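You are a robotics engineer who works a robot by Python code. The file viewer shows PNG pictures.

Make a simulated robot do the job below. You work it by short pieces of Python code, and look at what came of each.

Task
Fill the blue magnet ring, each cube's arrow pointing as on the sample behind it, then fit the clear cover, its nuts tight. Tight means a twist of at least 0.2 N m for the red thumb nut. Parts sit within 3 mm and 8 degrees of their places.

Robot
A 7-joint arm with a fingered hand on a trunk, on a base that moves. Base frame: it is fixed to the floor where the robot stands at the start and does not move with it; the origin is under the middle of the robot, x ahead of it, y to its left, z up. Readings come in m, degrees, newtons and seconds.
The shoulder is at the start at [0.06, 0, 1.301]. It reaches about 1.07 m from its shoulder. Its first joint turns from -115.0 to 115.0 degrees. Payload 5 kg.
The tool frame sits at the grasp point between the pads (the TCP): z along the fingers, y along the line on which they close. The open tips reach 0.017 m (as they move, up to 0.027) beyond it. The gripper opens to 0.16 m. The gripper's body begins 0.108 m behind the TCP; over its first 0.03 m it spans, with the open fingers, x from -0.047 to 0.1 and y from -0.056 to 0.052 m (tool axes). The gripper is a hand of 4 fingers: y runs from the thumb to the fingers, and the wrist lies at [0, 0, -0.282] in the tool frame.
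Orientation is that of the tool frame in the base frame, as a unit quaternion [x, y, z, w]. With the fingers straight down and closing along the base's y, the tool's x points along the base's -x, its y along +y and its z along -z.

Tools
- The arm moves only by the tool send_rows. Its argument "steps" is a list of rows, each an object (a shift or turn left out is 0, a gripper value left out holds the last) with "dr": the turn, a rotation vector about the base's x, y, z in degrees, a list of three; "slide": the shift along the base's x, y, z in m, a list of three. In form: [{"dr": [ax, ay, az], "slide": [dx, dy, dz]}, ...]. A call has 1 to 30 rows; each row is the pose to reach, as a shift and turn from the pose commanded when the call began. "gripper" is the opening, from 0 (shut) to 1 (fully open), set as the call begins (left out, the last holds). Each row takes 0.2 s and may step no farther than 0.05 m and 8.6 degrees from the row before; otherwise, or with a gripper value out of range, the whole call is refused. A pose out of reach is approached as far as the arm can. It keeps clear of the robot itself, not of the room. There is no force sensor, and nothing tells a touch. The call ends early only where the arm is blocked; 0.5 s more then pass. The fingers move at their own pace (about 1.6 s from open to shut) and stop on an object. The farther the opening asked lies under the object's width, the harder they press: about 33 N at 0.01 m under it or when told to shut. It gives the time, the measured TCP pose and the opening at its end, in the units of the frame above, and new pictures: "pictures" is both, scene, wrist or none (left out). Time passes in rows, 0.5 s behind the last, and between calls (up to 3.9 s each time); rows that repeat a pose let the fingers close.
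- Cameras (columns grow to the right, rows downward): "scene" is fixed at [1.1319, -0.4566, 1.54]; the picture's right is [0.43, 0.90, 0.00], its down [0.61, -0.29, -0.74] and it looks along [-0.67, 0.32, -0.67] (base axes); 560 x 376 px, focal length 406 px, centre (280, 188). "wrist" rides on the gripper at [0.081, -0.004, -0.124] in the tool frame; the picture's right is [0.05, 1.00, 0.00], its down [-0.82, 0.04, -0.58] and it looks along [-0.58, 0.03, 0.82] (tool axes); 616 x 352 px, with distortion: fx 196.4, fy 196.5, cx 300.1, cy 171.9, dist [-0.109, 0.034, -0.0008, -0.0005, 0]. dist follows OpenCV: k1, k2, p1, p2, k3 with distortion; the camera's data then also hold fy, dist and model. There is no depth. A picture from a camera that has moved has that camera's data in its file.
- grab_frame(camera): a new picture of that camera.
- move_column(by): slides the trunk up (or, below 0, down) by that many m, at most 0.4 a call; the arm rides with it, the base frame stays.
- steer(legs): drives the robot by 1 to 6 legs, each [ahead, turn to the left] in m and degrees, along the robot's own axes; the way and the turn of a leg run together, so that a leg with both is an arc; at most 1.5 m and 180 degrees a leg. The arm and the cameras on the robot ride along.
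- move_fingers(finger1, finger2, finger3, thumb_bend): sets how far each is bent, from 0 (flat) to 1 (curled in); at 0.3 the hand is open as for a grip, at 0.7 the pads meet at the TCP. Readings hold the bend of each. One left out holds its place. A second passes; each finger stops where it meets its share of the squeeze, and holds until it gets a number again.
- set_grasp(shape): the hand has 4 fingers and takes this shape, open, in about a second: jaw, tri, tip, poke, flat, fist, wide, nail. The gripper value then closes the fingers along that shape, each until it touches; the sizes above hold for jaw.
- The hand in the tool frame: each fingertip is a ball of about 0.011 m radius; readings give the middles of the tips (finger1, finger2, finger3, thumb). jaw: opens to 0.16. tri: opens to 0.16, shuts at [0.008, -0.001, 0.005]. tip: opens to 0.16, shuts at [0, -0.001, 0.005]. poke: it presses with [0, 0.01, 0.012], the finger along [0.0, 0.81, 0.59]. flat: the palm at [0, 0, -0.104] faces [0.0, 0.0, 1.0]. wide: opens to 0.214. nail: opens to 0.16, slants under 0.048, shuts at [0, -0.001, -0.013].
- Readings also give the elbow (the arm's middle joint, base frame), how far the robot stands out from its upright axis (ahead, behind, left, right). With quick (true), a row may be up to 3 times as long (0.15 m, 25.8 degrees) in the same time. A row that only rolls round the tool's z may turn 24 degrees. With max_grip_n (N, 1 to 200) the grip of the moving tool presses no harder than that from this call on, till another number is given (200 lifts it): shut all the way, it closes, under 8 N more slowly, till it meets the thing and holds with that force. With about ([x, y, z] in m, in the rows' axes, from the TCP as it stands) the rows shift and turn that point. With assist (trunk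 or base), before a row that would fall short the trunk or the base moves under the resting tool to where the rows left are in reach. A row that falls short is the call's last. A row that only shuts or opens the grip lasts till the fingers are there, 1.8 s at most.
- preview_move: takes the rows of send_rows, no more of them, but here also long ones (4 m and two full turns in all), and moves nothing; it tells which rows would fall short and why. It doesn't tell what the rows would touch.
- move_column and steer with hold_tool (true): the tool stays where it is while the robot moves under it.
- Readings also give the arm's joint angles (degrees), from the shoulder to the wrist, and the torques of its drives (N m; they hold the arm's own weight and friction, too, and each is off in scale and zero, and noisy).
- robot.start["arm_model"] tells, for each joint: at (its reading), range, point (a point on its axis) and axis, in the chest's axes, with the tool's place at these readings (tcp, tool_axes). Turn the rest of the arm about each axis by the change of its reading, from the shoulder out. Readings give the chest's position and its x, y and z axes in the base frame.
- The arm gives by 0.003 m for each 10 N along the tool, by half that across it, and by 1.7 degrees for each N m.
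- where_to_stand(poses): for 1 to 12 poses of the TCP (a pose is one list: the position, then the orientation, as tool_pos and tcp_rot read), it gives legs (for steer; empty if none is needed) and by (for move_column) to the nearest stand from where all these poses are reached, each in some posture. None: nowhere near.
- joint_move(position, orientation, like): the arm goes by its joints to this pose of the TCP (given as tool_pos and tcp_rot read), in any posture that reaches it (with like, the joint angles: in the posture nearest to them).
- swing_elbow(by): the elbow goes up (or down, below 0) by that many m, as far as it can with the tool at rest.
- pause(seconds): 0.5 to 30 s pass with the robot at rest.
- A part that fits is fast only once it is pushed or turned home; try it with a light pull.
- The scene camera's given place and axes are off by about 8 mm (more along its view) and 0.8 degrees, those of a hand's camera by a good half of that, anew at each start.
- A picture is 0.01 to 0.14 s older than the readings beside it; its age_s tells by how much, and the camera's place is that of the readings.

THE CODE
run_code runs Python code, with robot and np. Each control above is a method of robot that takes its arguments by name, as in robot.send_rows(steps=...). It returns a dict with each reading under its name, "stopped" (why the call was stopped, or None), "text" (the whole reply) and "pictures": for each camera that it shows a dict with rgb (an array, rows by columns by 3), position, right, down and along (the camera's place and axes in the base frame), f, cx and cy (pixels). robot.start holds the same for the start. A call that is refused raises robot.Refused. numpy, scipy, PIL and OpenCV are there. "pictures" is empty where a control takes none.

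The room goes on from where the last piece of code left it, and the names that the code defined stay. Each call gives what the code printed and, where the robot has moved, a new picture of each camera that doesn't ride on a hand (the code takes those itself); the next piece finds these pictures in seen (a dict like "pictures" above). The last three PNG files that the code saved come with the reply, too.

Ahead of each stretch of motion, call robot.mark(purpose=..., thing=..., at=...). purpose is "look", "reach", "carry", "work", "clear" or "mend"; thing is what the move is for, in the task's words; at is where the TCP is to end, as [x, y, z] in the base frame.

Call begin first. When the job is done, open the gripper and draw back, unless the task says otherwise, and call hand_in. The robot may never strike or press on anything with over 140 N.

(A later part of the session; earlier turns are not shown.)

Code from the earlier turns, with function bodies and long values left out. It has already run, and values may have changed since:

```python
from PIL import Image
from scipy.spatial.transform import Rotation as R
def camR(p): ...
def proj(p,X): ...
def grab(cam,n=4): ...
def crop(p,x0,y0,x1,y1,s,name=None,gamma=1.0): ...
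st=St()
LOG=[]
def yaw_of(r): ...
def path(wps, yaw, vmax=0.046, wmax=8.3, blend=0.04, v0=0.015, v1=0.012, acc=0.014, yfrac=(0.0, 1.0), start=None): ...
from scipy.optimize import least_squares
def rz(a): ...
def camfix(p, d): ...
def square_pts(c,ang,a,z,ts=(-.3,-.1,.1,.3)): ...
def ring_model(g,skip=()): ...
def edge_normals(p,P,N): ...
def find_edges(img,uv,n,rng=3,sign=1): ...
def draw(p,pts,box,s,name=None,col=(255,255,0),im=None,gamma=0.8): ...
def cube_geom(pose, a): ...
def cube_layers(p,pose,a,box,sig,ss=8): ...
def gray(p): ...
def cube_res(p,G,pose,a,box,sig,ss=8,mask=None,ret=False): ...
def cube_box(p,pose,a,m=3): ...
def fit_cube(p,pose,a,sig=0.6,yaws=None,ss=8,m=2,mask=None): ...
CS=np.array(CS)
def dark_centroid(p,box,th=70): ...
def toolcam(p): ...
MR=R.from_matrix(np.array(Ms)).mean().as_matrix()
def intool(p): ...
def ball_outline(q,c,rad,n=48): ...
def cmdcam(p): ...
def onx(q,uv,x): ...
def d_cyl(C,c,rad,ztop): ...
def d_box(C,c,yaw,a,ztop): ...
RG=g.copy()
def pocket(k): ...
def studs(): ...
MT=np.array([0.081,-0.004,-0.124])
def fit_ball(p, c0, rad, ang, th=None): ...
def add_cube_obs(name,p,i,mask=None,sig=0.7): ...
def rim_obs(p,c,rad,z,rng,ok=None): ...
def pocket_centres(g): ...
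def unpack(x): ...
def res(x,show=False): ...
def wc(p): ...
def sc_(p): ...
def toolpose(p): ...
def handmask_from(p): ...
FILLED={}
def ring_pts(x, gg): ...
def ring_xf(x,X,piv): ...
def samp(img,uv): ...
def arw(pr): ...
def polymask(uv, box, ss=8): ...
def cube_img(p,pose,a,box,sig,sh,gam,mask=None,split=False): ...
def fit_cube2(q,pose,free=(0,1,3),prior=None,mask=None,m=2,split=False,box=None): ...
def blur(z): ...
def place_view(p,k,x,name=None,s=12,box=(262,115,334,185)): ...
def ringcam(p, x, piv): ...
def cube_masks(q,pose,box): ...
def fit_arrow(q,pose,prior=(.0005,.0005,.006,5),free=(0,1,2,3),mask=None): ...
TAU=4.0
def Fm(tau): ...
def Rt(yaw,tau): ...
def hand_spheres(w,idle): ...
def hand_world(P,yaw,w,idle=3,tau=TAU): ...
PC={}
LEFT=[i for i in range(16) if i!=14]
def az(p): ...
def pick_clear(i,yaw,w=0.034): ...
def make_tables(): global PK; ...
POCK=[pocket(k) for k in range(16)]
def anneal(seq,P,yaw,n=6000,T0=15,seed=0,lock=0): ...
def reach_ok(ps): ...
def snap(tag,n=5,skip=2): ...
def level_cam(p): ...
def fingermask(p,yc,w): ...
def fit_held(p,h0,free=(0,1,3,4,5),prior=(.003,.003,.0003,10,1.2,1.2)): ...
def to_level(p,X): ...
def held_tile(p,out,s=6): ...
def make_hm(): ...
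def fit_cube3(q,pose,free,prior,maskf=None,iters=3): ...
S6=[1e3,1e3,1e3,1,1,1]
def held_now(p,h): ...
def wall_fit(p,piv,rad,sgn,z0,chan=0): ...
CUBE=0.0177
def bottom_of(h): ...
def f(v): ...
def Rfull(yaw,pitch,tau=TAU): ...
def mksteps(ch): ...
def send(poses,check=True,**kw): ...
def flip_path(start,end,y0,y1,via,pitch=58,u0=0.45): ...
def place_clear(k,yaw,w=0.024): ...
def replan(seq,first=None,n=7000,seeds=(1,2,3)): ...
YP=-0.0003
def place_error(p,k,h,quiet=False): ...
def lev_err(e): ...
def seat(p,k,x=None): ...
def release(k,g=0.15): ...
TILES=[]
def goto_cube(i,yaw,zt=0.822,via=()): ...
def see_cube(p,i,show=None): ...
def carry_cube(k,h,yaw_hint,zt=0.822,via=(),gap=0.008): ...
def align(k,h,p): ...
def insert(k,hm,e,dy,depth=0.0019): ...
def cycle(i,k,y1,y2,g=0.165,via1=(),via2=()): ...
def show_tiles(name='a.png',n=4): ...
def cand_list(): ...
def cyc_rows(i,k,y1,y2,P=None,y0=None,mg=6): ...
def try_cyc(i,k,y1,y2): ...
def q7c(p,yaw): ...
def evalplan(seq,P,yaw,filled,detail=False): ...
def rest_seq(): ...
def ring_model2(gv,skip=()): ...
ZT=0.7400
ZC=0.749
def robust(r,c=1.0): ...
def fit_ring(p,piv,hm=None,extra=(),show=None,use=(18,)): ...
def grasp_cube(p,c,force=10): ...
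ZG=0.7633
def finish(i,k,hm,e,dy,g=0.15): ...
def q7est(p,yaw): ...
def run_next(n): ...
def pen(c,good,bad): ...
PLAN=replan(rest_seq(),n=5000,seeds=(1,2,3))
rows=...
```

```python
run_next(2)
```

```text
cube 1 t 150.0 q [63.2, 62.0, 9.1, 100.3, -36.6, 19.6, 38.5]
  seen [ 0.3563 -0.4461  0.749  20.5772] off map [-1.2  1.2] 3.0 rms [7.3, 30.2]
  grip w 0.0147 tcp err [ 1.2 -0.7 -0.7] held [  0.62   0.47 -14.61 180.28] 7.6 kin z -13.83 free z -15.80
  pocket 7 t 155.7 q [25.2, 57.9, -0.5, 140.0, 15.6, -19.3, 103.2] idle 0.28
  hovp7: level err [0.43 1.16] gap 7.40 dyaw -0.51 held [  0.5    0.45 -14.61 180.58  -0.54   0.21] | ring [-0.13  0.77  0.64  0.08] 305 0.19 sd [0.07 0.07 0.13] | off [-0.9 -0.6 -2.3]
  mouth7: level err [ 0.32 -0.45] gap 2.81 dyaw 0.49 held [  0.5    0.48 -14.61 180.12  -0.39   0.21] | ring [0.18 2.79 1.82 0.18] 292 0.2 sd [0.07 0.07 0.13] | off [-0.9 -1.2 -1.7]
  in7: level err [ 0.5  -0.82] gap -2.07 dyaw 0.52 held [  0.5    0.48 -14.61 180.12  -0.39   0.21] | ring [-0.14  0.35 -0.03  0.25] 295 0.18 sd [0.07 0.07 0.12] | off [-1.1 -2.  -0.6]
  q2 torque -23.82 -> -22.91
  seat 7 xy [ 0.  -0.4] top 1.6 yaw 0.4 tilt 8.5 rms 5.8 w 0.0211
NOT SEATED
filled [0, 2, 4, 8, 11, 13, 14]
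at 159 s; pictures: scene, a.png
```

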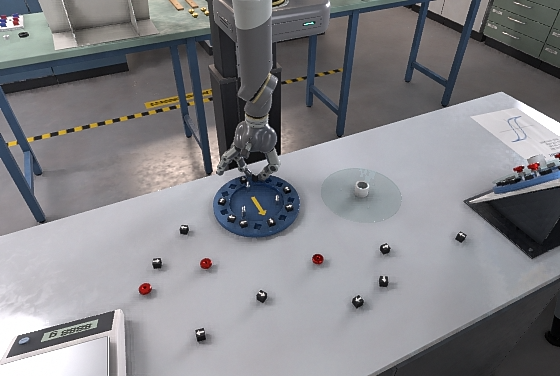

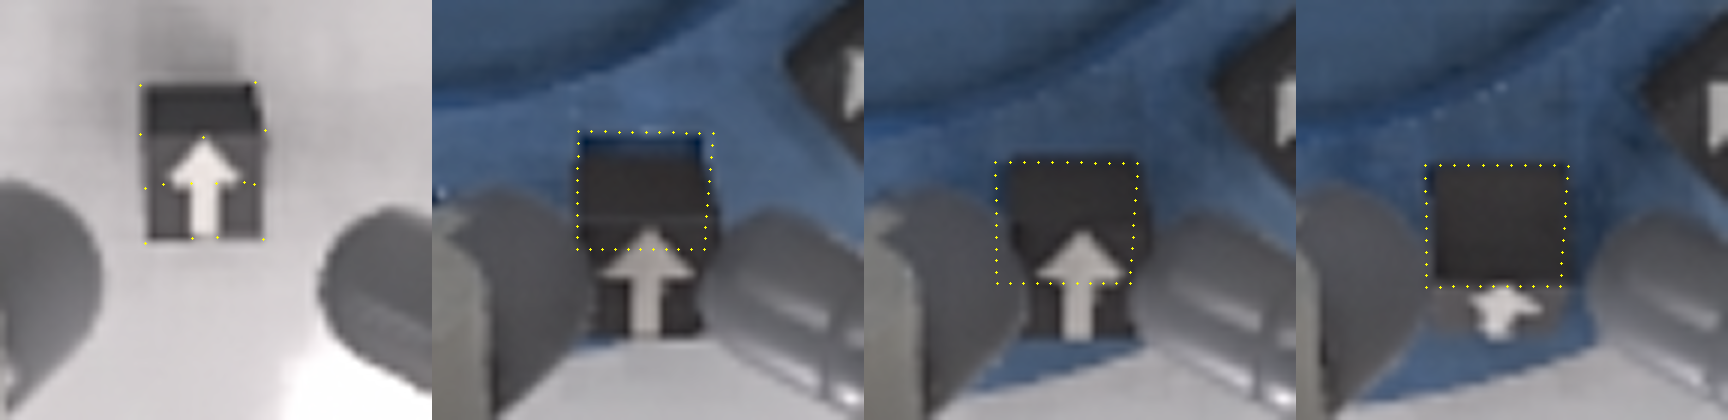

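```python
pr=LOG[-1];pin=LOG[-2];x=fit_ring(pr,np.r_[pocket(7),RG[2]])[0];q=level_cam(pr)
out,rms=fit_cube3(q,[0.001,0,-0.016,180,0,30],(0,1,2,3,4,5),[.003,.003,.002,5,5,20],lambda pose:fingermask(pr,-0.001,0.019));print(out*S6,rms,to_level(pr,np.r_[pocket(7),RG[2]]+x[:3]*1e-3))
print(cube_geom(out,0.018)[0]);tipped=out.copy()
def in_check(p,hm):
    best=None
    for t in (0,8,-8):
        h0=hm.copy();h0[5]+=t;h0[0]-=np.radians(t)*0.009
        a,rms=fit_held(p,h0,(0,1,3,4,5),(.003,.003,.0003,5,4,10))
        if best is None or rms<best[1]: best=(a,rms)
    return best
ins=[(p,LOG[n-1]) for n,p in enumerate(LOG) if p['tag'] in('in2','in0','in4','in14','in8','in11','in7')]
for (p,pp),zz,rel in zip(ins,(-14.5,-13.6,-13.3,-13.58,-14.93,-14.81,-14.71,-14.61),(90,90,270,269,90,180,269,180)):
    h0=np.array([.0003,0,zz*1e-3,rel,0,0]);a0,r0=in_check(pp,h0);a,rms=in_check(p,h0);print(p['tag'],np.round(a0*S6,2),np.round(a*S6,2),round(rms,1))
Image.fromarray(np.hstack([held_tile(pr,out,10),held_tile(pin,a,10)])).save('b.png')
```

```text
[  2.0223  -0.3455 -16.2673 177.9497   1.3419  33.6783] 5.8415857812495515 [ 0.0009 -0.0007 -0.0207]
[[-0.0008 -0.0093 -0.0038]
 [ 0.0142 -0.0098 -0.0138]
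 [ 0.0148  0.0082 -0.0138]
 [-0.0001  0.0087 -0.0038]
 [-0.0108 -0.0089 -0.0188]
 [ 0.0042 -0.0094 -0.0288]
 [ 0.0048  0.0086 -0.0287]
 [-0.0101  0.0091 -0.0187]]
in8 [ -2.79  -4.58 -14.5   94.78 -10.27  29.5 ] [ -2.31  -4.3  -14.5   94.04  -8.01  25.56] 18.6
in2 [ -0.52   0.46 -13.6   89.73  -2.52  -0.03] [ -0.14   0.59 -13.6   89.61  -1.66  -0.99] 6.7
in0 [  0.16   0.26 -13.3  272.86   0.07   5.96] [  0.26   0.18 -13.3  271.64  -0.1    4.99] 29.7
in4 [ -0.49   0.34 -13.58 270.98   1.64   0.73] [ -0.54   0.2  -13.58 270.22  -0.12   2.28] 7.3
in4 [  0.5   -0.19 -14.93  88.18  -0.23   7.64] [  0.56  -0.04 -14.93  89.72   1.     8.68] 25.9
in14 [ -1.08   0.47 -14.81 186.68  -6.03  22.18] [ -0.46   1.24 -14.81 182.29  -2.47  18.07] 14.6
in8 [  1.02   0.58 -14.71 259.63 -15.66   6.  ] [ -0.02   2.21 -14.71 269.86  -0.15 -10.33] 25.0
in11 [ -0.22   0.68 -14.61 182.04  10.3   15.79] [ -0.01  -0.47 -14.61 183.51   3.92  14.95] 20.8
at 159 s; pictures: b.png
```

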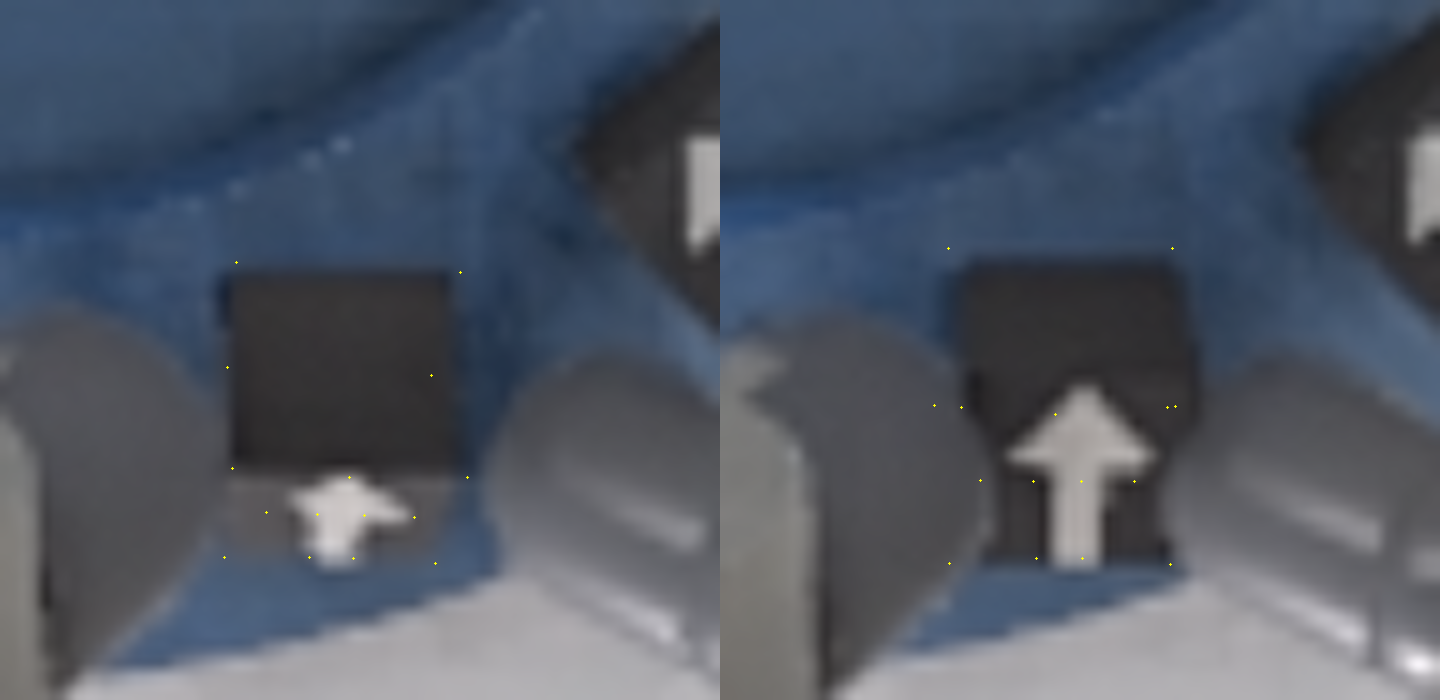

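```python
ins=[(p,LOG[n-1]) for n,p in enumerate(LOG) if p['tag'] in('in2','in0','in4','in14','in8','in11','in7')][1:]
def slip(p,pp,hm):
    a0,_=fit_held(pp,hm,(1,2,3,4),(.003,.003,.004,5,3,3));a1,rms=fit_held(p,a0,(1,2,3,4),(.003,.003,.004,5,3,3))
    b0,_=fit_held(pp,hm,(1,2,3,4,5),(.003,.003,.004,5,3,8));b1,_=fit_held(p,b0,(1,2,3,4,5),(.003,.003,.004,5,3,8))
    return (a1-a0),(b1-b0),rms
for (p,pp),zz,xx,rel in zip(ins,(-15.26,-14.11,-13.89,-13.58,-14.93,-14.81,-14.71,-14.61),(.6,1.2,-.23,.3,.42,.35,.2,.5),(90,90,270,269,90,180,269,180)):
    d_,d2,rms=slip(p,pp,np.array([xx*1e-3,0,zz*1e-3,rel,0,0]));print(p['tag'],np.round(d_*S6,2),np.round(d2*S6,2),round(rms,1),p['read']['fingertips'][1],p['read']['fingertips'][3],pp['read']['fingertips'][1],pp['read']['fingertips'][3])
```

```text
in2 [ 0.   -0.    0.4  -0.47  0.19  0.  ] [ 0.    0.02  0.34 -0.1   0.27  0.09] 6.6 [-0.0002, 0.0176, 0.0065] [0.0005, -0.019, 0.003] [-0.0002, 0.0176, 0.0065] [0.0005, -0.019, 0.003]
in0 [ 0.   -0.1   0.02 -0.5  -0.71  0.  ] [ 0.   -0.1   0.04 -0.49 -0.68 -0.05] 6.4 [-0.0003, 0.0172, 0.006] [-0.0003, -0.0194, 0.0039] [-0.0003, 0.0172, 0.006] [-0.0003, -0.0194, 0.0039]
in4 [ 0.   -0.07  0.27 -0.56 -1.38  0.  ] [ 0.   -0.03 -0.04 -0.26 -1.13  1.46] 7.6 [0.0002, 0.0166, 0.0058] [-0.0003, -0.0187, 0.004] [0.0002, 0.0166, 0.0058] [-0.0003, -0.0187, 0.004]
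in4 [ 0.    0.24  0.24 -0.24  0.53  0.  ] [0.   0.29 0.05 0.23 0.85 0.89] 7.2 [-0.0008, 0.0153, 0.0049] [0.0002, -0.0203, 0.0042] [-0.0008, 0.0153, 0.0049] [0.0002, -0.0203, 0.0042]
in14 [ 0.    0.06 -0.09 -0.15 -0.45  0.  ] [ 0.    0.21 -0.68  0.24 -0.12  2.44] 8.3 [0.0001, 0.0155, 0.0051] [0.0004, -0.02, 0.0033] [0.0001, 0.0155, 0.0051] [0.0004, -0.02, 0.0033]
in8 [ 0.    0.12 -0.45  0.14  0.41  0.  ] [ 0.    0.16 -1.47  0.13  0.06  4.32] 7.9 [0.0002, 0.0157, 0.0061] [0.0001, -0.0198, 0.0039] [0.0002, 0.0157, 0.0061] [0.0001, -0.0198, 0.0039]
in11 [ 0.   -0.13  0.05  0.49 -0.56  0.  ] [ 0.   -0.01  0.11  1.08  0.25 -0.37] 7.2 [0.0004, 0.0169, 0.0056] [0.0, -0.0176, 0.0042] [0.0004, 0.0169, 0.0056] [0.0, -0.0176, 0.0042]
in7 [ 0.    0.25  0.64 -0.71  1.46  0.  ] [ 0.    0.35  0.22 -0.61  1.8   1.51] 6.0 [-0.0004, 0.017, 0.0067] [-0.0002, -0.0201, 0.0034] [-0.0004, 0.017, 0.0067] [-0.0002, -0.0201, 0.0034]
at 159 s; pictures: none, as the robot has not moved
```

```python
def grasp_cube(p,c,force=10):
    P,y,M=toolpose(p);rel=90*np.round((c[3]-y)/90);yt=c[3]-rel
    offz=0.5*(P[2]-0.0003-st.P[2])+0.5*(-0.0016)
    tgt=np.r_[c[:2]-rz(yt)@[0,YP],ZG];cmd=tgt+(st.P-P);cmd[2]=ZG-offz;cy=yt+(st.yaw-y);z0=st.P[2]
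    ps=[(np.r_[st.P[:2]*.05+cmd[:2]*.95,z0*.8+cmd[2]*.2],cy),(np.r_[cmd[:2],z0*.45+cmd[2]*.55],cy),(np.r_[cmd[:2],z0*.12+cmd[2]*.88],cy),(cmd,cy)]
    if z0-cmd[2]<0.012: ps=ps[1::2]
    send(ps,**({'gripper':0.175} if st.g<0.155 else {}));r=send([(cmd,cy)],check=False,gripper=0.04,max_grip_n=force)
    p2=snap('grip');P2,y2,M2=toolpose(p2)
    zk=ZC-(0.5*(P2[2]-0.0003)+0.5*ZG)
    h,rms=fit_held(p2,[0,YP,zk,rel%360,0,0],(0,1,3));hz,_=fit_held(p2,h,(0,1,2,3),(.003,.003,.003,10,1,1))
    h[2]=0.8*zk+0.2*(hz[2]+0.0007);h,rms=fit_held(p2,h,(0,1,3))
    print('  grip w',r['width'],'tcp err',np.round((P2-tgt)*1e3,1),'held',np.round(h*S6,2)[:4],round(rms,1),'kin z %.2f free z %.2f'%(zk*1e3,hz[2]*1e3))
    assert 0.012<r['width']<0.0185 and rms<16
    return p2,h
def align(k,h,p):
    hs=[held_now(p,h)[0]];e,dy,x=place_error(p,k,hs[0]);assert lev_err(e)<0.006 and abs(dy)<6
    t1=st.P+e+[0,0,0.0013];yy=st.yaw+dy
    send([(np.r_[t1[:2],st.P[2]*.65+t1[2]*.35],yy),(t1+[0,0,0.0008],yy),(t1,yy)])
    for it in range(5):
        p=snap('mouth%d'%k,5,3);hs.append(held_now(p,h)[0]);hm=(hs[0]+np.mean(hs[1:],0)*2)/3
        e,dy,x=place_error(p,k,hm)
        if (lev_err(e)<(0.0005 if it<2 else 0.0006) and abs(dy)<1.3) or it==4: break
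        yy=st.yaw+(dy if abs(dy)>0.5 else 0)
        t1=st.P+np.r_[e[:2]*0.75,min(0,e[2]+0.0009) if -e[2]>0.0006 else e[2]+0.0012];send([(np.r_[t1[:2],max(st.P[2],t1[2])],yy),(t1,yy)])
    return p,hm,e,dy
def insert(k,hm,e,dy,depth=0.0032):
    t1=st.P+np.r_[e[:2]*0.6,0];gap=-e[2];yy=st.yaw+dy*.5;pp=LOG[-1]
    send([(t1+[0,0,-gap*.5-0.0002],yy),(t1+[0,0,-gap-0.0012],yy),(t1+[0,0,-gap-depth],yy)])
    p=snap('in%d'%k,5,3);d_=slip(p,pp,hm)[0];h=hm.copy();h[2]+=max(0,d_[2]);e,dy,x=place_error(p,k,h);return p,e,dy
def finish(i,k,hm,e,dy,g=0.15):
    p,e,dy=insert(k,hm,e,dy);TILES.append(place_view(p,k,p['x'],s=6,box=(262,112,334,182)))
    print('  q2 torque',LOG[-2]['read']['joint torques'][1],'->',p['read']['joint torques'][1])
    if e[2]<0.0019: print('NOT ENTERED');return False
    p,ok,x=release(k,g);TILES.append(place_view(p,k,x,s=6,box=(262,112,334,182)))
    if ok:
        FILLED[k]=np.r_[pocket(k),RG[2]+0.001,RG[3]+45*k]
        if i in LEFT: LEFT.remove(i)
    else: print('NOT SEATED')
    return ok
robot.mark(purpose='mend',thing='magnet cube tipped in its pocket',at=[0.255,-0.29,0.768])
t1=st.P+[0,0,-0.0010]+np.r_[rz(st.yaw)@[0.0003,0],0];yy=st.yaw
send([(t1,yy)]);r=send([(t1,yy)],check=False,gripper=0.04,max_grip_n=10);print(r['width'])
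assert 0.012<r['width']<0.0185
end=np.array([0.255,-0.29,0.776])
ps=path([np.r_[t1[:2],0.812],np.r_[end[:2],0.812],end],yy,blend=0.018,v0=0.006,v1=0.005,acc=0.008)
n=len(ps);ps=[(p_,y_,TAU,-12*np.clip((j-3)/(n-5),0,1)) for j,(p_,y_) in enumerate(ps)]
send(ps);p=snap('tipheld',5,3)
q=level_cam(p);out,rms=fit_cube3(q,[0.0013,0,-0.0148,178,0,34],(0,1,2,3,4,5),[.002,.002,.001,5,5,8],lambda pose:fingermask(p,-0.0003,0.014));print(out*S6,rms)
V=cube_geom(out,0.018)[0]@R.from_euler('y',-12,degrees=True).as_matrix().T;Pz=(p['position']-camR(p)@MR.T@MT)[2];drop=Pz+V[:,2].min()-ZT;print(Pz,drop)
Image.fromarray(held_tile(p,out,10)).save('b.png')
```

```text
0.0147
[  1.7688  -0.5775 -16.0444 180.1282   0.6806  37.1395] 7.205065821194539
0.7755339801387807 0.00812515328936314
at 163 s; pictures: scene, b.png
```

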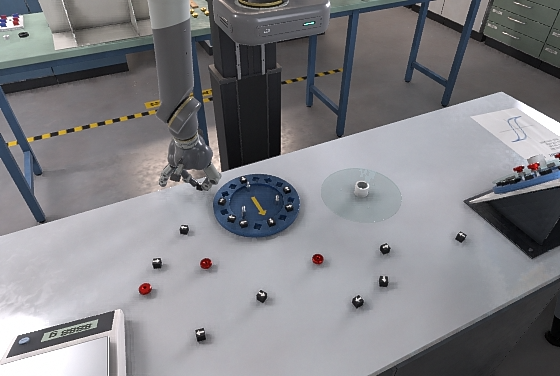

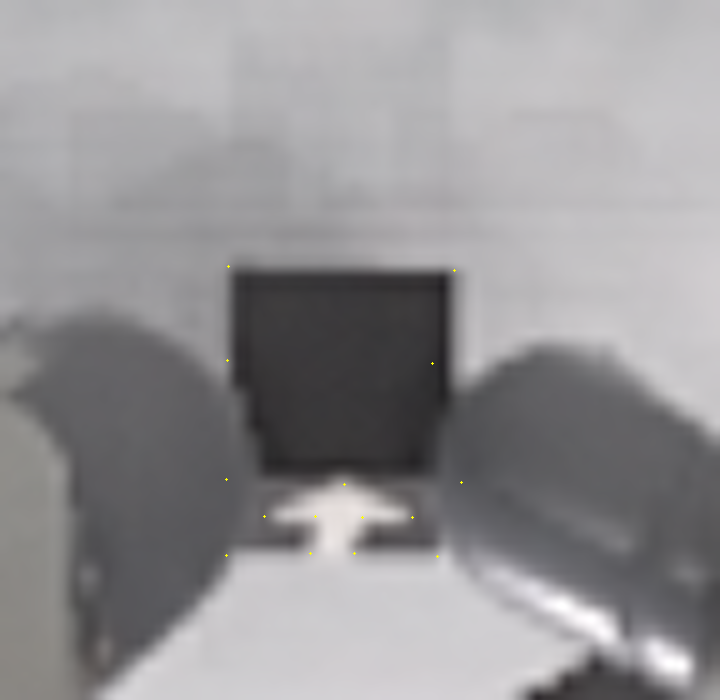

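```python
t1=st.P+[0,0,-drop+0.0003];yy=st.yaw
send([(st.P+[0,0,-0.005],yy),(t1,yy)]);send([(t1,yy)],check=False,gripper=0.18);st.g=0.18
t2=t1+[0,0,0.004];send([(t2,yy,TAU,-6),(t2,yy,TAU,0)])
p=snap('hov1b',5,4);CS[1]=np.r_[t1[:2],ZC,(yy+180)%360]
try:
    q=wc(p);c,rms=fit_cube3(q,np.r_[toolpose(p)[0][:2],ZC,CS[1][3]],(0,1,3),[.01,.01,1,30,1,1],lambda pose:fingermask(p,-0.001,0.027),iters=4);print(c,rms,toolpose(p)[0])
    V,A=cube_geom(c,CUBE);TILES.append(draw(p,np.r_[proj(q,V),proj(q,A)],(262,112,334,182),6,gamma=0.7));assert rms<12
    p2,h=grasp_cube(p,c);p3=carry_cube(7,h,136,zt=0.815);p4,hm,e,dy=align(7,h,p3);TILES.append(place_view(p3,7,p3['x'],s=6,box=(262,112,334,182)))
    if lev_err(e)<0.0007: finish(1,7,hm,e,dy,0.142);st.g=0.142
finally: show_tiles()
```

```text
[  0.2533  -0.2892   0.749  314.6637   0.       0.    ] 6.978602279422882 [ 0.2537 -0.29    0.7705]
  grip w 0.0145 tcp err [ 0.7 -1.   0.6] held [  0.15  -0.65 -14.62 180.18] 9.2 kin z -14.45 free z -15.98
  pocket 7 t 170.3 q [26.1, 57.9, 0.0, 140.3, 17.5, -20.1, 101.2] idle 0.27
  hovp7: level err [ 0.21 -0.52] gap 8.01 dyaw -0.37 held [  0.06  -0.81 -14.62 180.55  -0.53   0.18] | ring [1.12 0.78 0.34 0.06] 310 0.2 sd [0.07 0.07 0.13] | off [-2.3 -1.7 -1.7]
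  mouth7: level err [-0.14  0.14] gap 1.22 dyaw 0.69 held [  0.06  -0.74 -14.62 179.94  -0.17   0.15] | ring [1.47 0.96 0.   0.03] 303 0.19 sd [0.06 0.07 0.12] | off [-2.2 -1.5 -1.8]
  in7: level err [ 1.04 -0.17] gap -3.03 dyaw 0.26 held [  0.06  -0.74 -14.62 179.94  -0.17   0.15] | ring [0.18 0.86 0.48 0.14] 286 0.19 sd [0.07 0.07 0.12] | off [-1.6 -2.4 -1.6]
  q2 torque -24.01 -> -23.59
  seat 7 xy [ 0. -0.] top 9.3 yaw 1.7 tilt 2.4 rms 5.1 w 0.0228
at 173 s; pictures: scene, a.png
```

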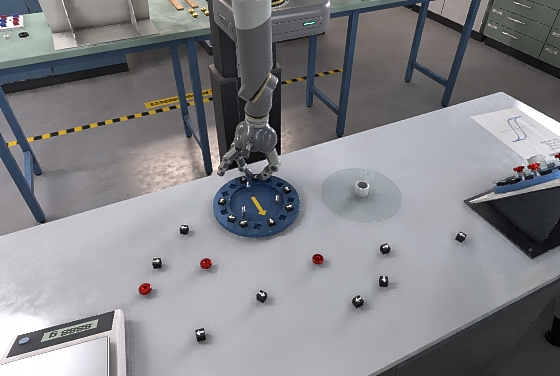

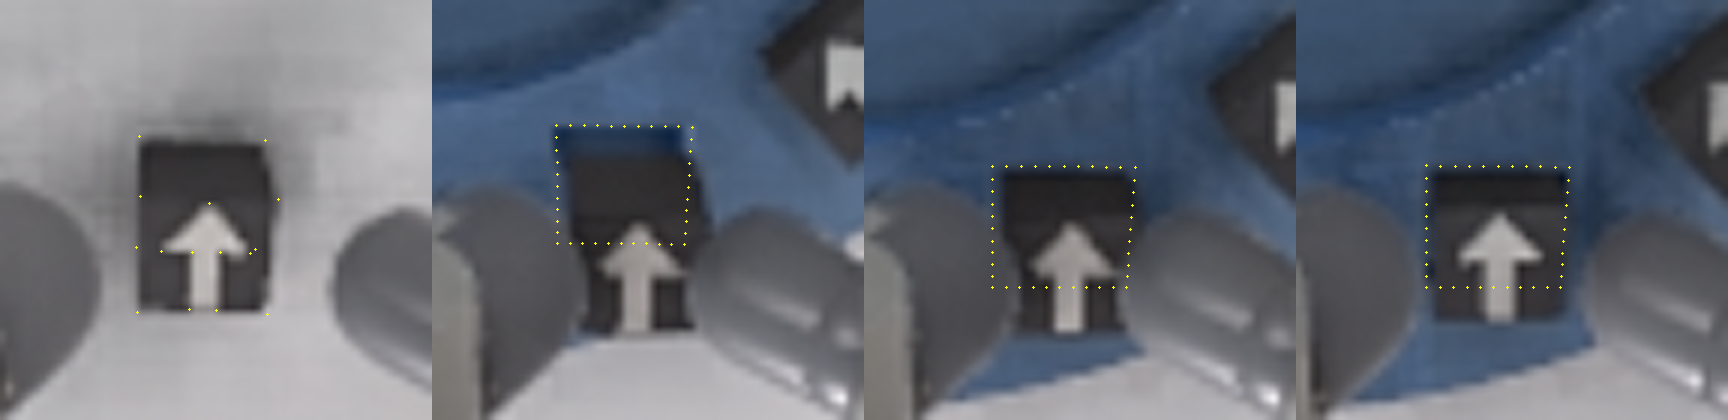

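```python
run_next(2)
```

```text
cube 4 t 176.4 q [47.3, 67.8, 0.0, 82.2, -15.4, 33.2, 57.0]
  seen [ 0.4631 -0.4607  0.749  70.6018] off map [0.2 2.4] -2.7 rms [10.7, 26.6]
  grip w 0.0163 tcp err [ 0.1 -1.8 -0.3] held [  0.61  -0.64 -14.59 269.68] 8.9 kin z -13.98 free z -17.71
  pocket 5 t 184.4 q [-0.9, 59.6, -16.3, 138.8, -34.7, -29.7, -6.3] idle 0.27
  hovp5: level err [1.82 0.46] gap 9.60 dyaw -0.53 held [  0.4   -0.59 -14.59 270.27   0.32  -0.02] | ring [ 0.9  -0.8   0.44  0.06] 246 0.16 sd [0.12 0.11 0.23] | off [-3.3 -0.1 -0.1]
  mouth5: level err [-0.12  0.83] gap 0.37 dyaw -0.17 held [  0.39  -0.62 -14.59 270.32   0.22   0.02] | ring [-0.23 -0.98 -0.25 -0.05] 238 0.15 sd [0.12 0.11 0.23] | off [-3.7 -0.8 -1. ]
  mouth5: level err [ 0.16 -0.23] gap 0.97 dyaw -0.12 held [  0.39  -0.62 -14.59 270.35   0.2    0.01] | ring [ 1.03  0.38  1.84 -0.02] 230 0.16 sd [0.12 0.11 0.24] | off [-3.5 -0.3 -1.3]
  in5: level err [-0.69 -0.37] gap -2.65 dyaw -0.09 held [  0.39  -0.62 -14.57 270.35   0.2    0.01] | ring [ 1.62 -0.1   1.49 -0.02] 235 0.16 sd [0.11 0.11 0.23] | off [-2.8 -0.6 -0.7]
  q2 torque -23.79 -> -24.0
  seat 5 xy [0.3 0.2] top 9.6 yaw 1.0 tilt 3.7 rms 6.1 w 0.021
cube 10 t 191.1 q [3.0, 74.6, 6.4, 65.9, -24.7, 43.1, 28.2]
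  seen [  0.738   -0.002    0.749  328.9998] off map [-0.8  0.4] -1.0 rms [8.4, 24.8]
  grip w 0.0144 tcp err [-0.7  0.6  0.2] held [ -0.47   0.62 -14.53  90.83] 7.6 kin z -14.26 free z -16.31
  pocket 6 t 197.2 q [12.4, 58.2, -4.5, 141.1, 5.5, -23.3, 81.2] idle 0.18
  hovp6: level err [ 1.4  -0.83] gap 8.55 dyaw -0.88 held [ -0.75   0.78 -14.53  91.63  -0.54   0.21] | ring [1.59 1.44 0.66 0.15] 230 0.16 sd [0.11 0.09 0.18] | off [-0.6 -1.9 -1.1]
  mouth6: level err [-0.4   1.06] gap 1.09 dyaw 0.21 held [ -0.81   0.87 -14.53  91.53  -0.24   0.39] | ring [ 0.22  1.07 -0.24  0.08] 214 0.16 sd [0.13 0.09 0.18] | off [-1.1 -0.6 -1.3]
  mouth6: level err [ 0.11 -0.02] gap 0.89 dyaw 0.31 held [ -0.81   0.87 -14.53  91.45  -0.26   0.46] | ring [-0.47  0.77 -0.3   0.1 ] 215 0.15 sd [0.12 0.09 0.17] | off [-0.9 -0.9 -1.4]
  in6: level err [ 0.16 -0.03] gap -2.63 dyaw 0.30 held [ -0.81   0.87 -14.53  91.45  -0.26   0.46] | ring [0.25 0.47 0.28 0.15] 209 0.14 sd [0.12 0.09 0.16] | off [-0.8 -1.  -0.8]
  q2 torque -24.33 -> -23.0
  seat 6 xy [-0.1  0.4] top 9.6 yaw 0.4 tilt 4.2 rms 6.5 w 0.0232
filled [0, 2, 4, 5, 6, 7, 8, 11, 13, 14]
at 201 s; pictures: scene, a.png
```

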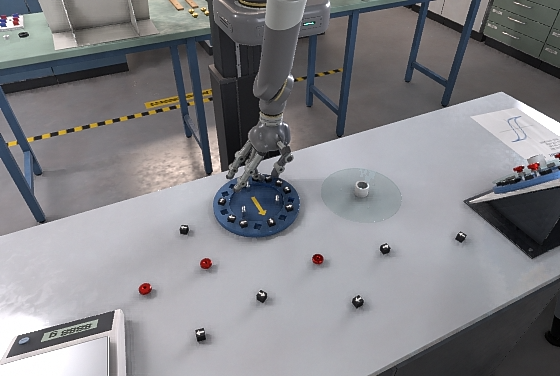

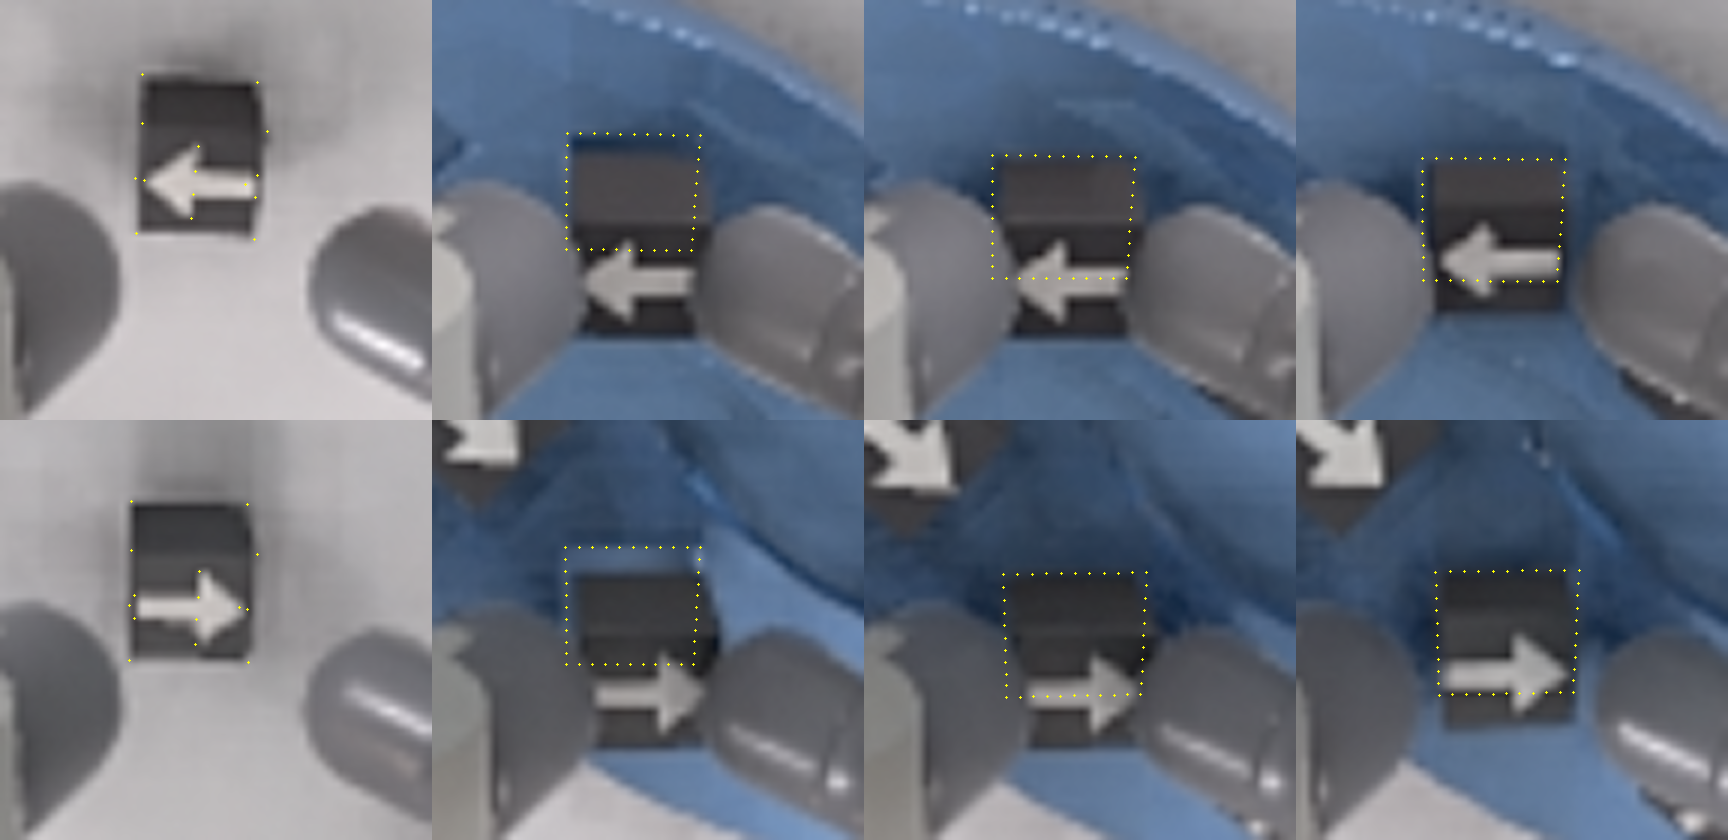

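```python
def grasp_cube(p,c,force=10):
    P,y,M=toolpose(p);rel=90*np.round((c[3]-y)/90);yt=c[3]-rel
    offz=0.5*(P[2]-0.0003-st.P[2])+0.5*(-0.0015)
    tgt=np.r_[c[:2]-rz(yt)@[0,YP],ZG];cmd=tgt+(st.P-P);cmd[2]=ZG-offz;cy=yt+(st.yaw-y);z0=st.P[2]
    ps=[(np.r_[st.P[:2]*.05+cmd[:2]*.95,z0*.8+cmd[2]*.2],cy),(np.r_[cmd[:2],z0*.45+cmd[2]*.55],cy),(np.r_[cmd[:2],z0*.12+cmd[2]*.88],cy),(cmd,cy)]
    if z0-cmd[2]<0.012: ps=ps[1::2]
    send(ps,**({'gripper':0.175} if st.g<0.155 else {}));r=send([(cmd,cy)],check=False,gripper=0.04,max_grip_n=force)
    p2=snap('grip');P2,y2,M2=toolpose(p2)
    zk=ZC-(0.5*(P2[2]-0.0003)+0.5*ZG)
    h,rms=fit_held(p2,[0,YP,zk,rel%360,0,0],(0,1,3));hz,_=fit_held(p2,h,(0,1,2,3),(.003,.003,.003,10,1,1))
    h[2]=zk+0.2*np.clip(hz[2]+0.001-zk,-0.001,0.0015);h,rms=fit_held(p2,h,(0,1,3))
    print('  grip w',r['width'],'tcp err',np.round((P2-tgt)*1e3,1),'held',np.round(h*S6,2)[:4],round(rms,1),'kin z %.2f free z %.2f'%(zk*1e3,hz[2]*1e3))
    assert 0.012<r['width']<0.0185 and rms<16
    return p2,h
run_next(2)
```

```text
cube 12 t 204.6 q [-28.8, 81.3, -12.4, 51.4, -3.8, 57.0, 77.3]
  seen [  0.7113   0.2605   0.749  198.3249] off map [-1.4  1. ] 1.6 rms [10.0, 27.4]
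  grip w 0.0161 tcp err [-0.1  1.1  1.8] held [  0.58   0.15 -15.09  -0.24] 9.6 kin z -15.06 free z -16.22
  pocket 3 t 210.9 q [6.1, 56.4, -3.6, 126.1, 30.0, 0.2, 95.5] idle 0.15
  hovp3: level err [0.64 0.6 ] gap 7.85 dyaw 17.58 held [ -0.79  -0.86 -15.09 -17.74   0.43  -0.15] | ring [-0.19  0.47  0.53  0.11] 256 0.16 sd [0.08 0.06 0.2 ] | off [-2.4 -0.9 -1.9]
filled [0, 2, 4, 5, 6, 7, 8, 11, 13, 14]
Traceback (most recent call last):
  File "code75", line 16, in <module>
    run_next(2)
    ~~~~~~~~^^^
  File "code67", line 12, in run_next
    if not cycle(i,k,y1,y2,0.165 if near>0.005 and s>0.007 else 0.142): break
           ~~~~~^^^^^^^^^^^^^^^^^^^^^^^^^^^^^^^^^^^^^^^^^^^^^^^^^^^^^^
  File "code58", line 22, in cycle
    p3=carry_cube(k,h,y2,via=via2);p4,hm,e,dy=align(k,h,p3);st.hm=hm;TILES.append(place_view(p3,k,p3['x'],s=6,box=(262,112,334,182)))
                                              ~~~~~^^^^^^^^
  File "code72", line 17, in align
    hs=[held_now(p,h)[0]];e,dy,x=place_error(p,k,hs[0]);assert lev_err(e)<0.006 and abs(dy)<6
                                                               ^^^^^^^^^^^^^^^^^^^^^^^^^^^^^^
AssertionError
at 211 s; pictures: scene, a.png
```

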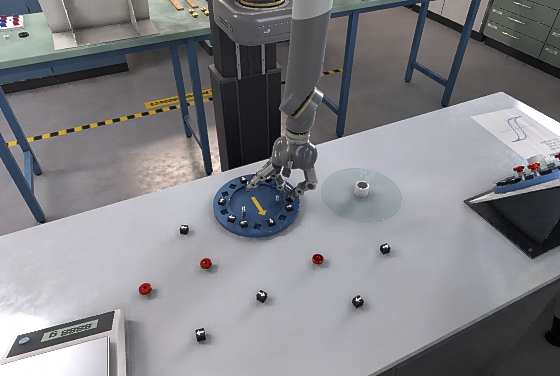

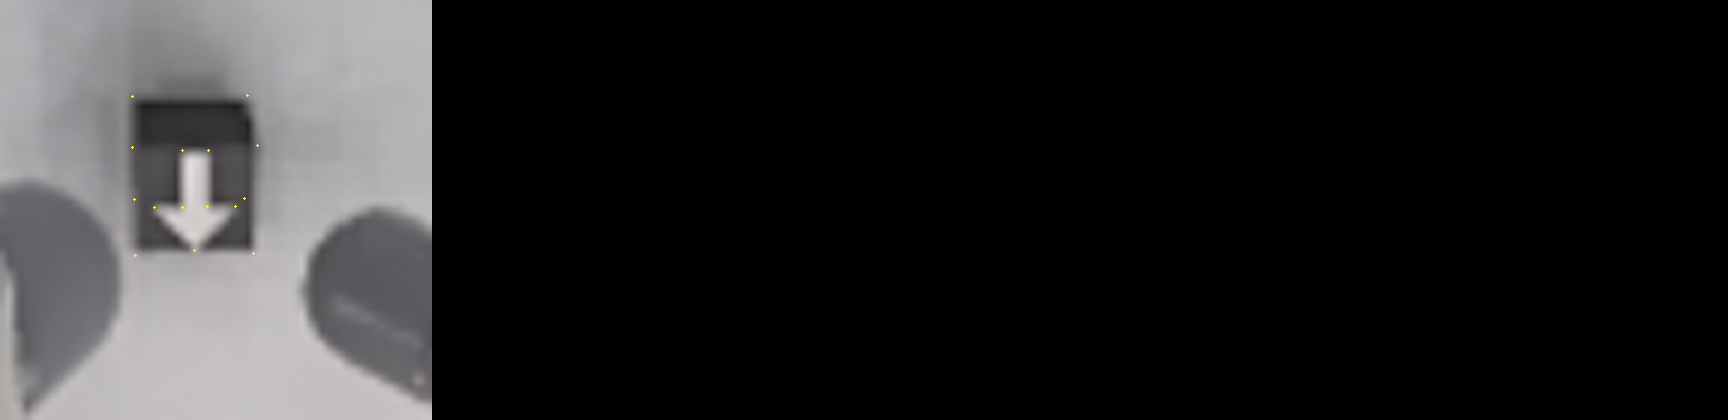

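```python
p3=LOG[-1];print(p3['read']['width'],p3['read']['fingertips'],LOG[-2]['read']['fingertips'])
a,rms=fit_held(p3,[-0.0008,-0.0008,-0.015,-17,0,0],(0,1,2,3,4,5),(.003,.003,.003,10,8,8));print(a*S6,rms)
Image.fromarray(np.hstack([crop(LOG[-2],262,112,334,182,10,gamma=0.6),held_tile(p3,a,10)])).save('b.png');crop(p3,0,0,616,352,2,'a.png')
```

```text
0.0127 [[0.0304, 0.1088, -0.0016], [0.0008, 0.0066, 0.0018], [-0.0304, 0.1044, 0.002], [-0.0003, -0.0139, 0.0012]] [[0.0308, 0.1071, -0.0011], [-0.0003, 0.0163, 0.0048], [-0.0296, 0.1071, -0.001], [0.0001, -0.0189, 0.003]]
[ -1.8257  -0.4882 -14.6314 -21.0436   7.3417  -7.9896] 14.076917281341599
at 211 s; pictures: b.png, a.png
```

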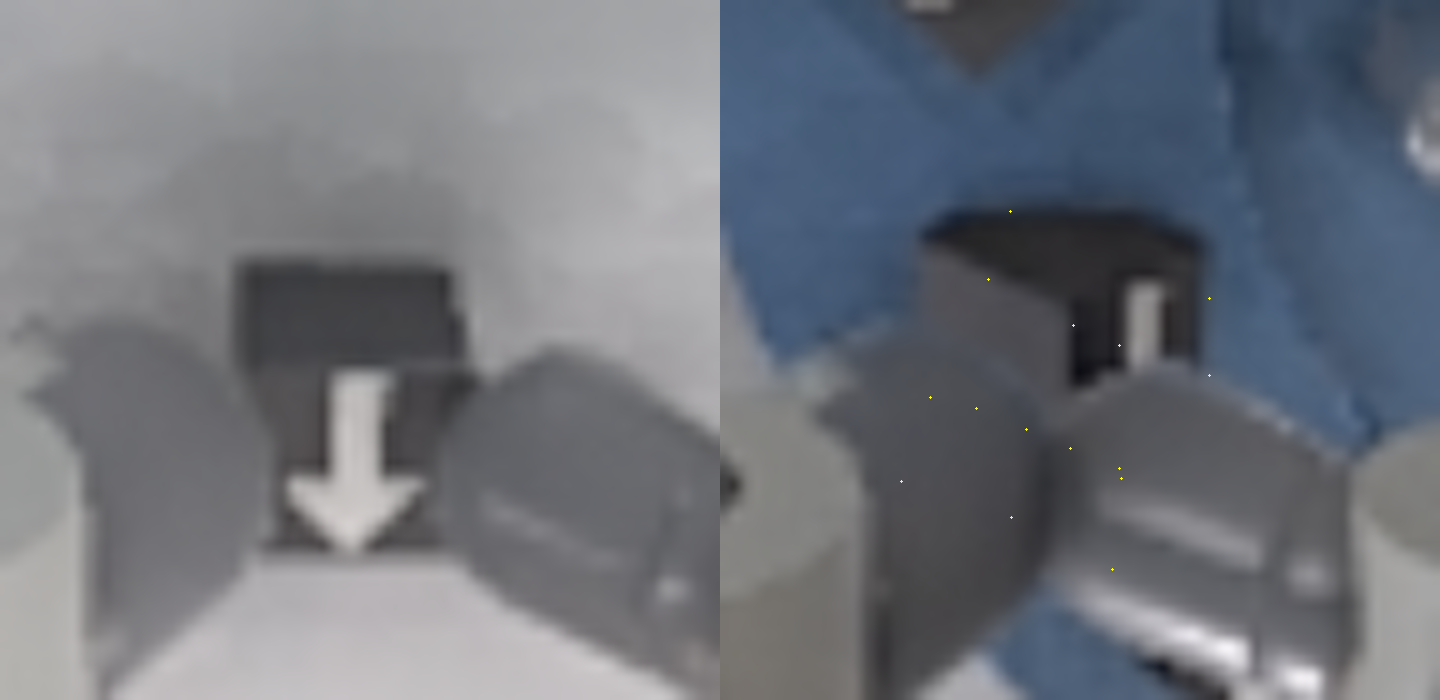

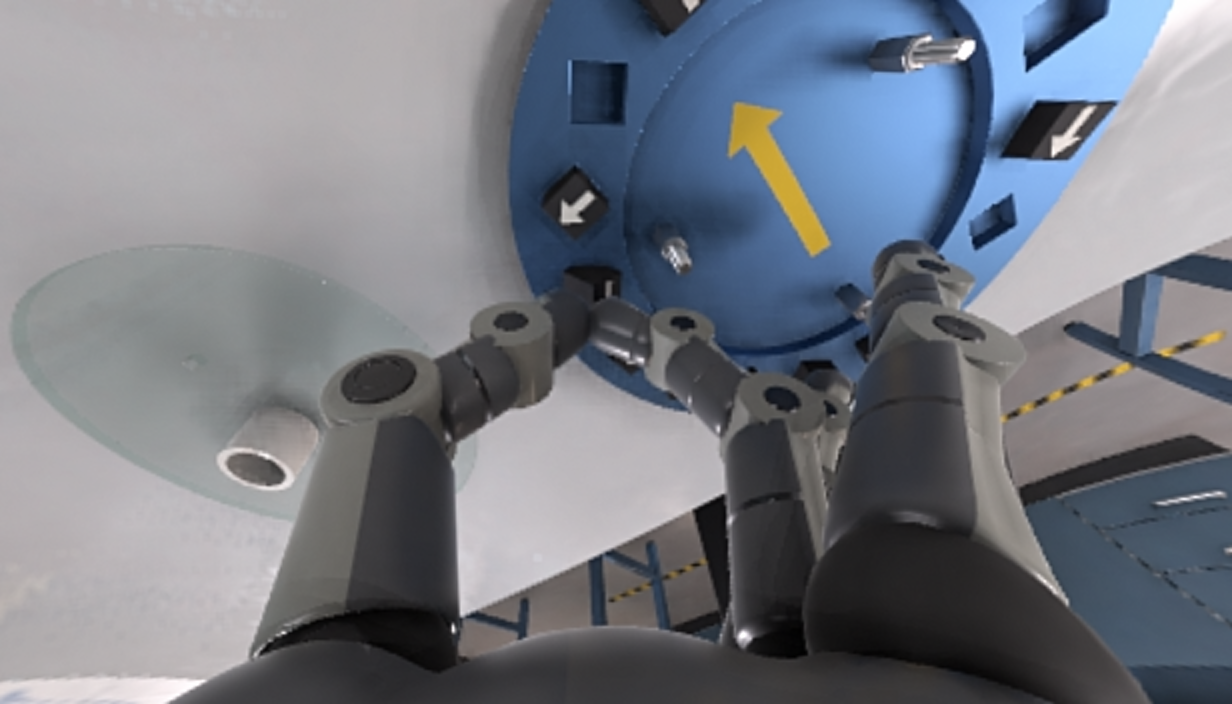

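```python
ZG=0.7625
p=snap('slip3',8,2);Snow=grab('scene',8);piv=np.r_[pocket(3),RG[2]];x=fit_ring(p,piv,extra=[np.r_[pocket(3),RG[2]+0.006,0]])[0];q=level_cam(p)
pl=to_level(p,piv+x[:3]*1e-3);print(pl)
mk=fingermask(p,-0.0025,-0.002)
for t in (-35,-45,-55):
    out,rms=fit_cube3(q,[pl[0],pl[1],pl[2]+0.005,0,t,0],(0,1,2,3,4,5),[.002,.003,.003,5,20,5],lambda pose:mk);print((out-[*pl,0,0,0])*S6,rms)
    if t==-45: o45=out
V=cube_geom(o45,0.018)[0];print((V-pl)*1e3)
a_=draw(p,np.r_[proj(q,V),proj(q,cube_geom(o45,0.018)[1])],(266,118,326,173),14,gamma=0.55)
b_=crop(Snow,265,185,310,226,19,gamma=0.6)
Image.fromarray(np.hstack([a_[:770],b_[:770]])).save('b.png')
```

```text
[-0.0002 -0.0002 -0.0319]
[  1.0139   0.7556   4.4208  -6.5485 -37.8605  -1.9478] 8.100896890349633
[  1.1115   0.67     4.213   -6.6233 -38.8104  -1.7954] 8.120460310037377
[  1.0119   0.4763   4.4669  -6.1614 -40.5675  -1.6847] 8.192530895889877
[[ 10.9046  12.5691   6.5596]
 [ -6.9457  14.0043   4.7403]
 [ -9.2034   0.0504  15.8843]
 [  8.6468  -1.3848  17.7036]
 [ 11.4263   1.2896  -7.4583]
 [ -6.4239   2.7248  -9.2776]
 [ -8.6816 -11.2291   1.8665]
 [  9.1686 -12.6643   3.6858]]
at 211 s; pictures: b.png
```

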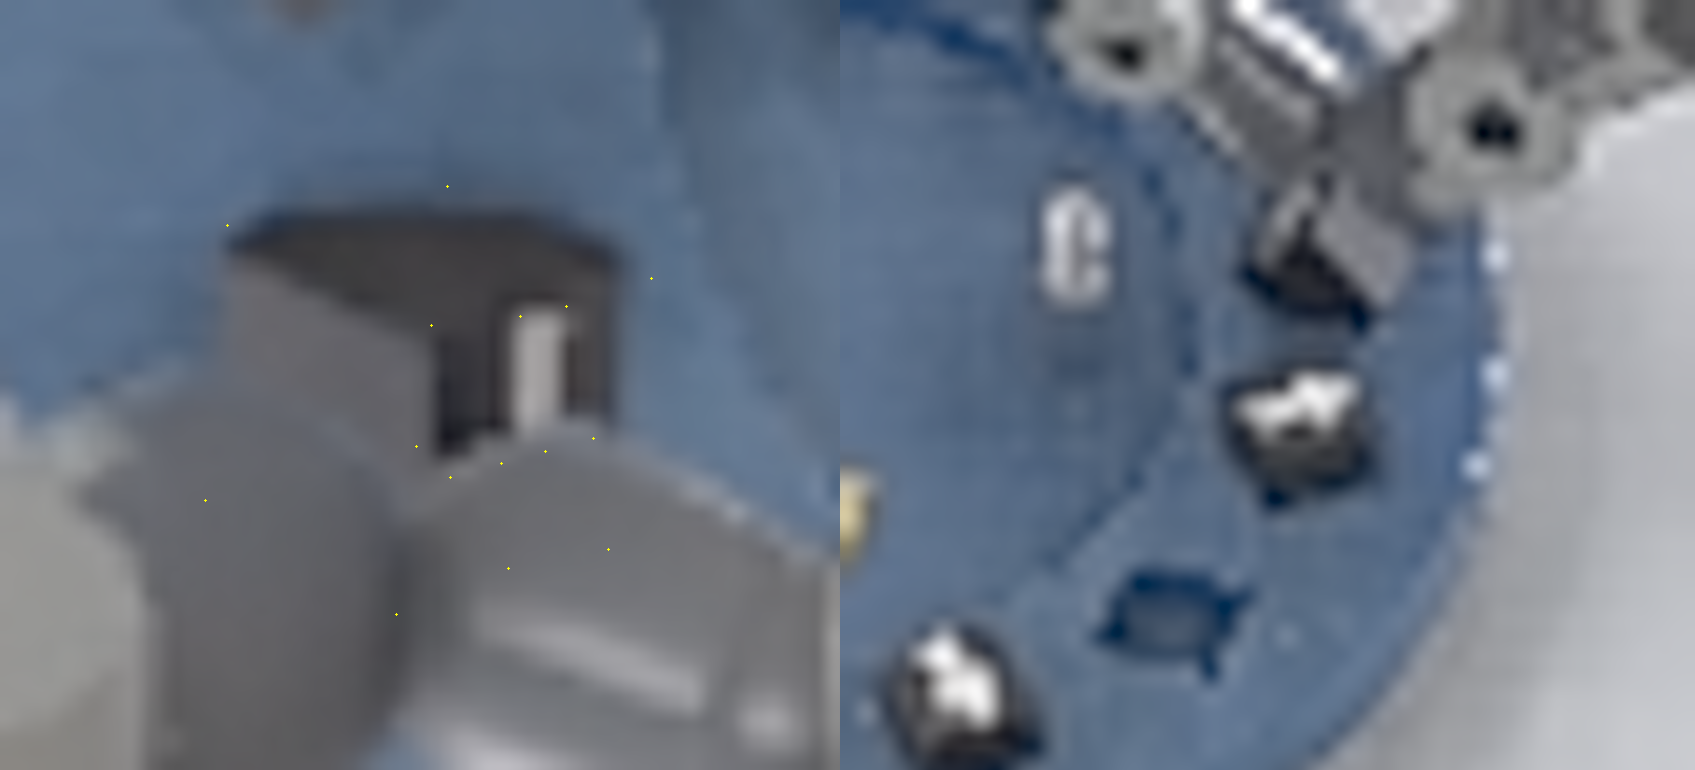

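```python
px=np.array([(226,243),(437,340),(621,245)])/14-.5+[266,118]
print((onx(q,px,pl[0]-0.009)-pl)*1e3)
def f(v):
    V=cube_geom([pl[0],pl[1]+v[0]*1e-3,pl[2]+v[1]*1e-3,0,-v[2],0],0.0178)[0];return (proj(q,V[[6,2,1]])-px).ravel()
o=least_squares(f,[0,4.5,45]);print(o.x,o.fun);roll=o.x[2]
dia=cube_geom([0,o.x[0]*1e-3,o.x[1]*1e-3,0,-roll,0],0.018)[0];print(dia*1e3)
yawp=RG[3]+135;ridge=dia[2]
# pinch along the ridge: hand yaw = yawp +- 90, plus a skew
for base in (90,-90):
  for sk in (-10,-5,0,5,10):
    for tau in (4,0):
      yw=yawp+base+sk;cen=pocket(3)+rz(yawp)@[0,ridge[1]]
      Fz=Fm(tau);zb=((Fz@[0,0.018,0.006])[2]+(Fz@[0,-0.021,0.0037])[2])/2
      P=np.r_[cen,RG[2]+ridge[2]-0.0032-zb];C,rad=hand_world(P,yw,0.0215,tau=tau)
      nb={j:round(1e3*(d_box(C,pocket(j),RG[3]+45*j,0.018,RG[2]+0.010)-rad).min(),1) for j in FILLED}
      print(round(yw),sk,tau,'tcp above ring %.1f'%((P[2]-RG[2])*1e3),'n2',nb[2],'n4',nb[4],'other',min(v for j,v in nb.items() if j not in(2,4)),'stud',round(1e3*min((d_cyl(C,c_,0.0042,RG[2]+0.027)-rad).min() for c_ in studs()),1))
```

```text
[[ -9.     -11.3081   5.0237]
 [ -9.       0.309   17.2275]
 [ -9.      12.0145   4.6026]]
[ 0.3294  4.341  45.6105] [-1.1569 -0.185   0.1706 -0.0594  1.0077 -0.0764]
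[[  9.      13.0566   4.2054]
 [ -9.      13.0566   4.2054]
 [ -9.       0.4651  17.0682]
 [  9.       0.4651  17.0682]
 [  9.       0.1938  -8.3862]
 [ -9.       0.1938  -8.3862]
 [ -9.     -12.3978   4.4766]
 [  9.     -12.3978   4.4766]]
216 -10 4 tcp above ring 18.8 n2 0.0 n4 1.6 other 11.6 stud 11.3
216 -10 0 tcp above ring 18.7 n2 -0.9 n4 1.9 other 7.6 stud 11.3
221 -5 4 tcp above ring 18.8 n2 -1.3 n4 -0.1 other 5.5 stud 13.6
221 -5 0 tcp above ring 18.7 n2 -2.2 n4 0.3 other 0.3 stud 13.6
226 0 4 tcp above ring 18.8 n2 -2.5 n4 -1.5 other 0.9 stud 15.8
226 0 0 tcp above ring 18.7 n2 -3.3 n4 -1.1 other -4.7 stud 15.8
231 5 4 tcp above ring 18.8 n2 -3.6 n4 -2.8 other -0.1 stud 17.6
231 5 0 tcp above ring 18.7 n2 -4.1 n4 -2.3 other -6.8 stud 17.6
236 10 4 tcp above ring 18.8 n2 -4.5 n4 -3.9 other -0.1 stud 19.4
236 10 0 tcp above ring 18.7 n2 -4.9 n4 -3.4 other -6.8 stud 19.3
36 -10 4 tcp above ring 18.8 n2 -3.2 n4 4.5 other 37.0 stud 8.0
36 -10 0 tcp above ring 18.7 n2 -2.7 n4 3.7 other 35.7 stud 8.4
41 -5 4 tcp above ring 18.8 n2 -4.7 n4 2.8 other 31.2 stud 10.9
41 -5 0 tcp above ring 18.7 n2 -4.0 n4 2.0 other 29.9 stud 11.2
46 0 4 tcp above ring 18.8 n2 -6.0 n4 1.4 other 25.9 stud 13.8
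46 0 0 tcp above ring 18.7 n2 -5.2 n4 0.5 other 24.4 stud 13.9
51 5 4 tcp above ring 18.8 n2 -7.1 n4 0.3 other 21.3 stud 15.8
51 5 0 tcp above ring 18.7 n2 -6.2 n4 -0.8 other 19.6 stud 15.9
56 10 4 tcp above ring 18.8 n2 -8.0 n4 -0.6 other 17.7 stud 17.8
56 10 0 tcp above ring 18.7 n2 -6.9 n4 -1.8 other 15.7 stud 17.9
at 211 s; pictures: none, as the robot has not moved
```

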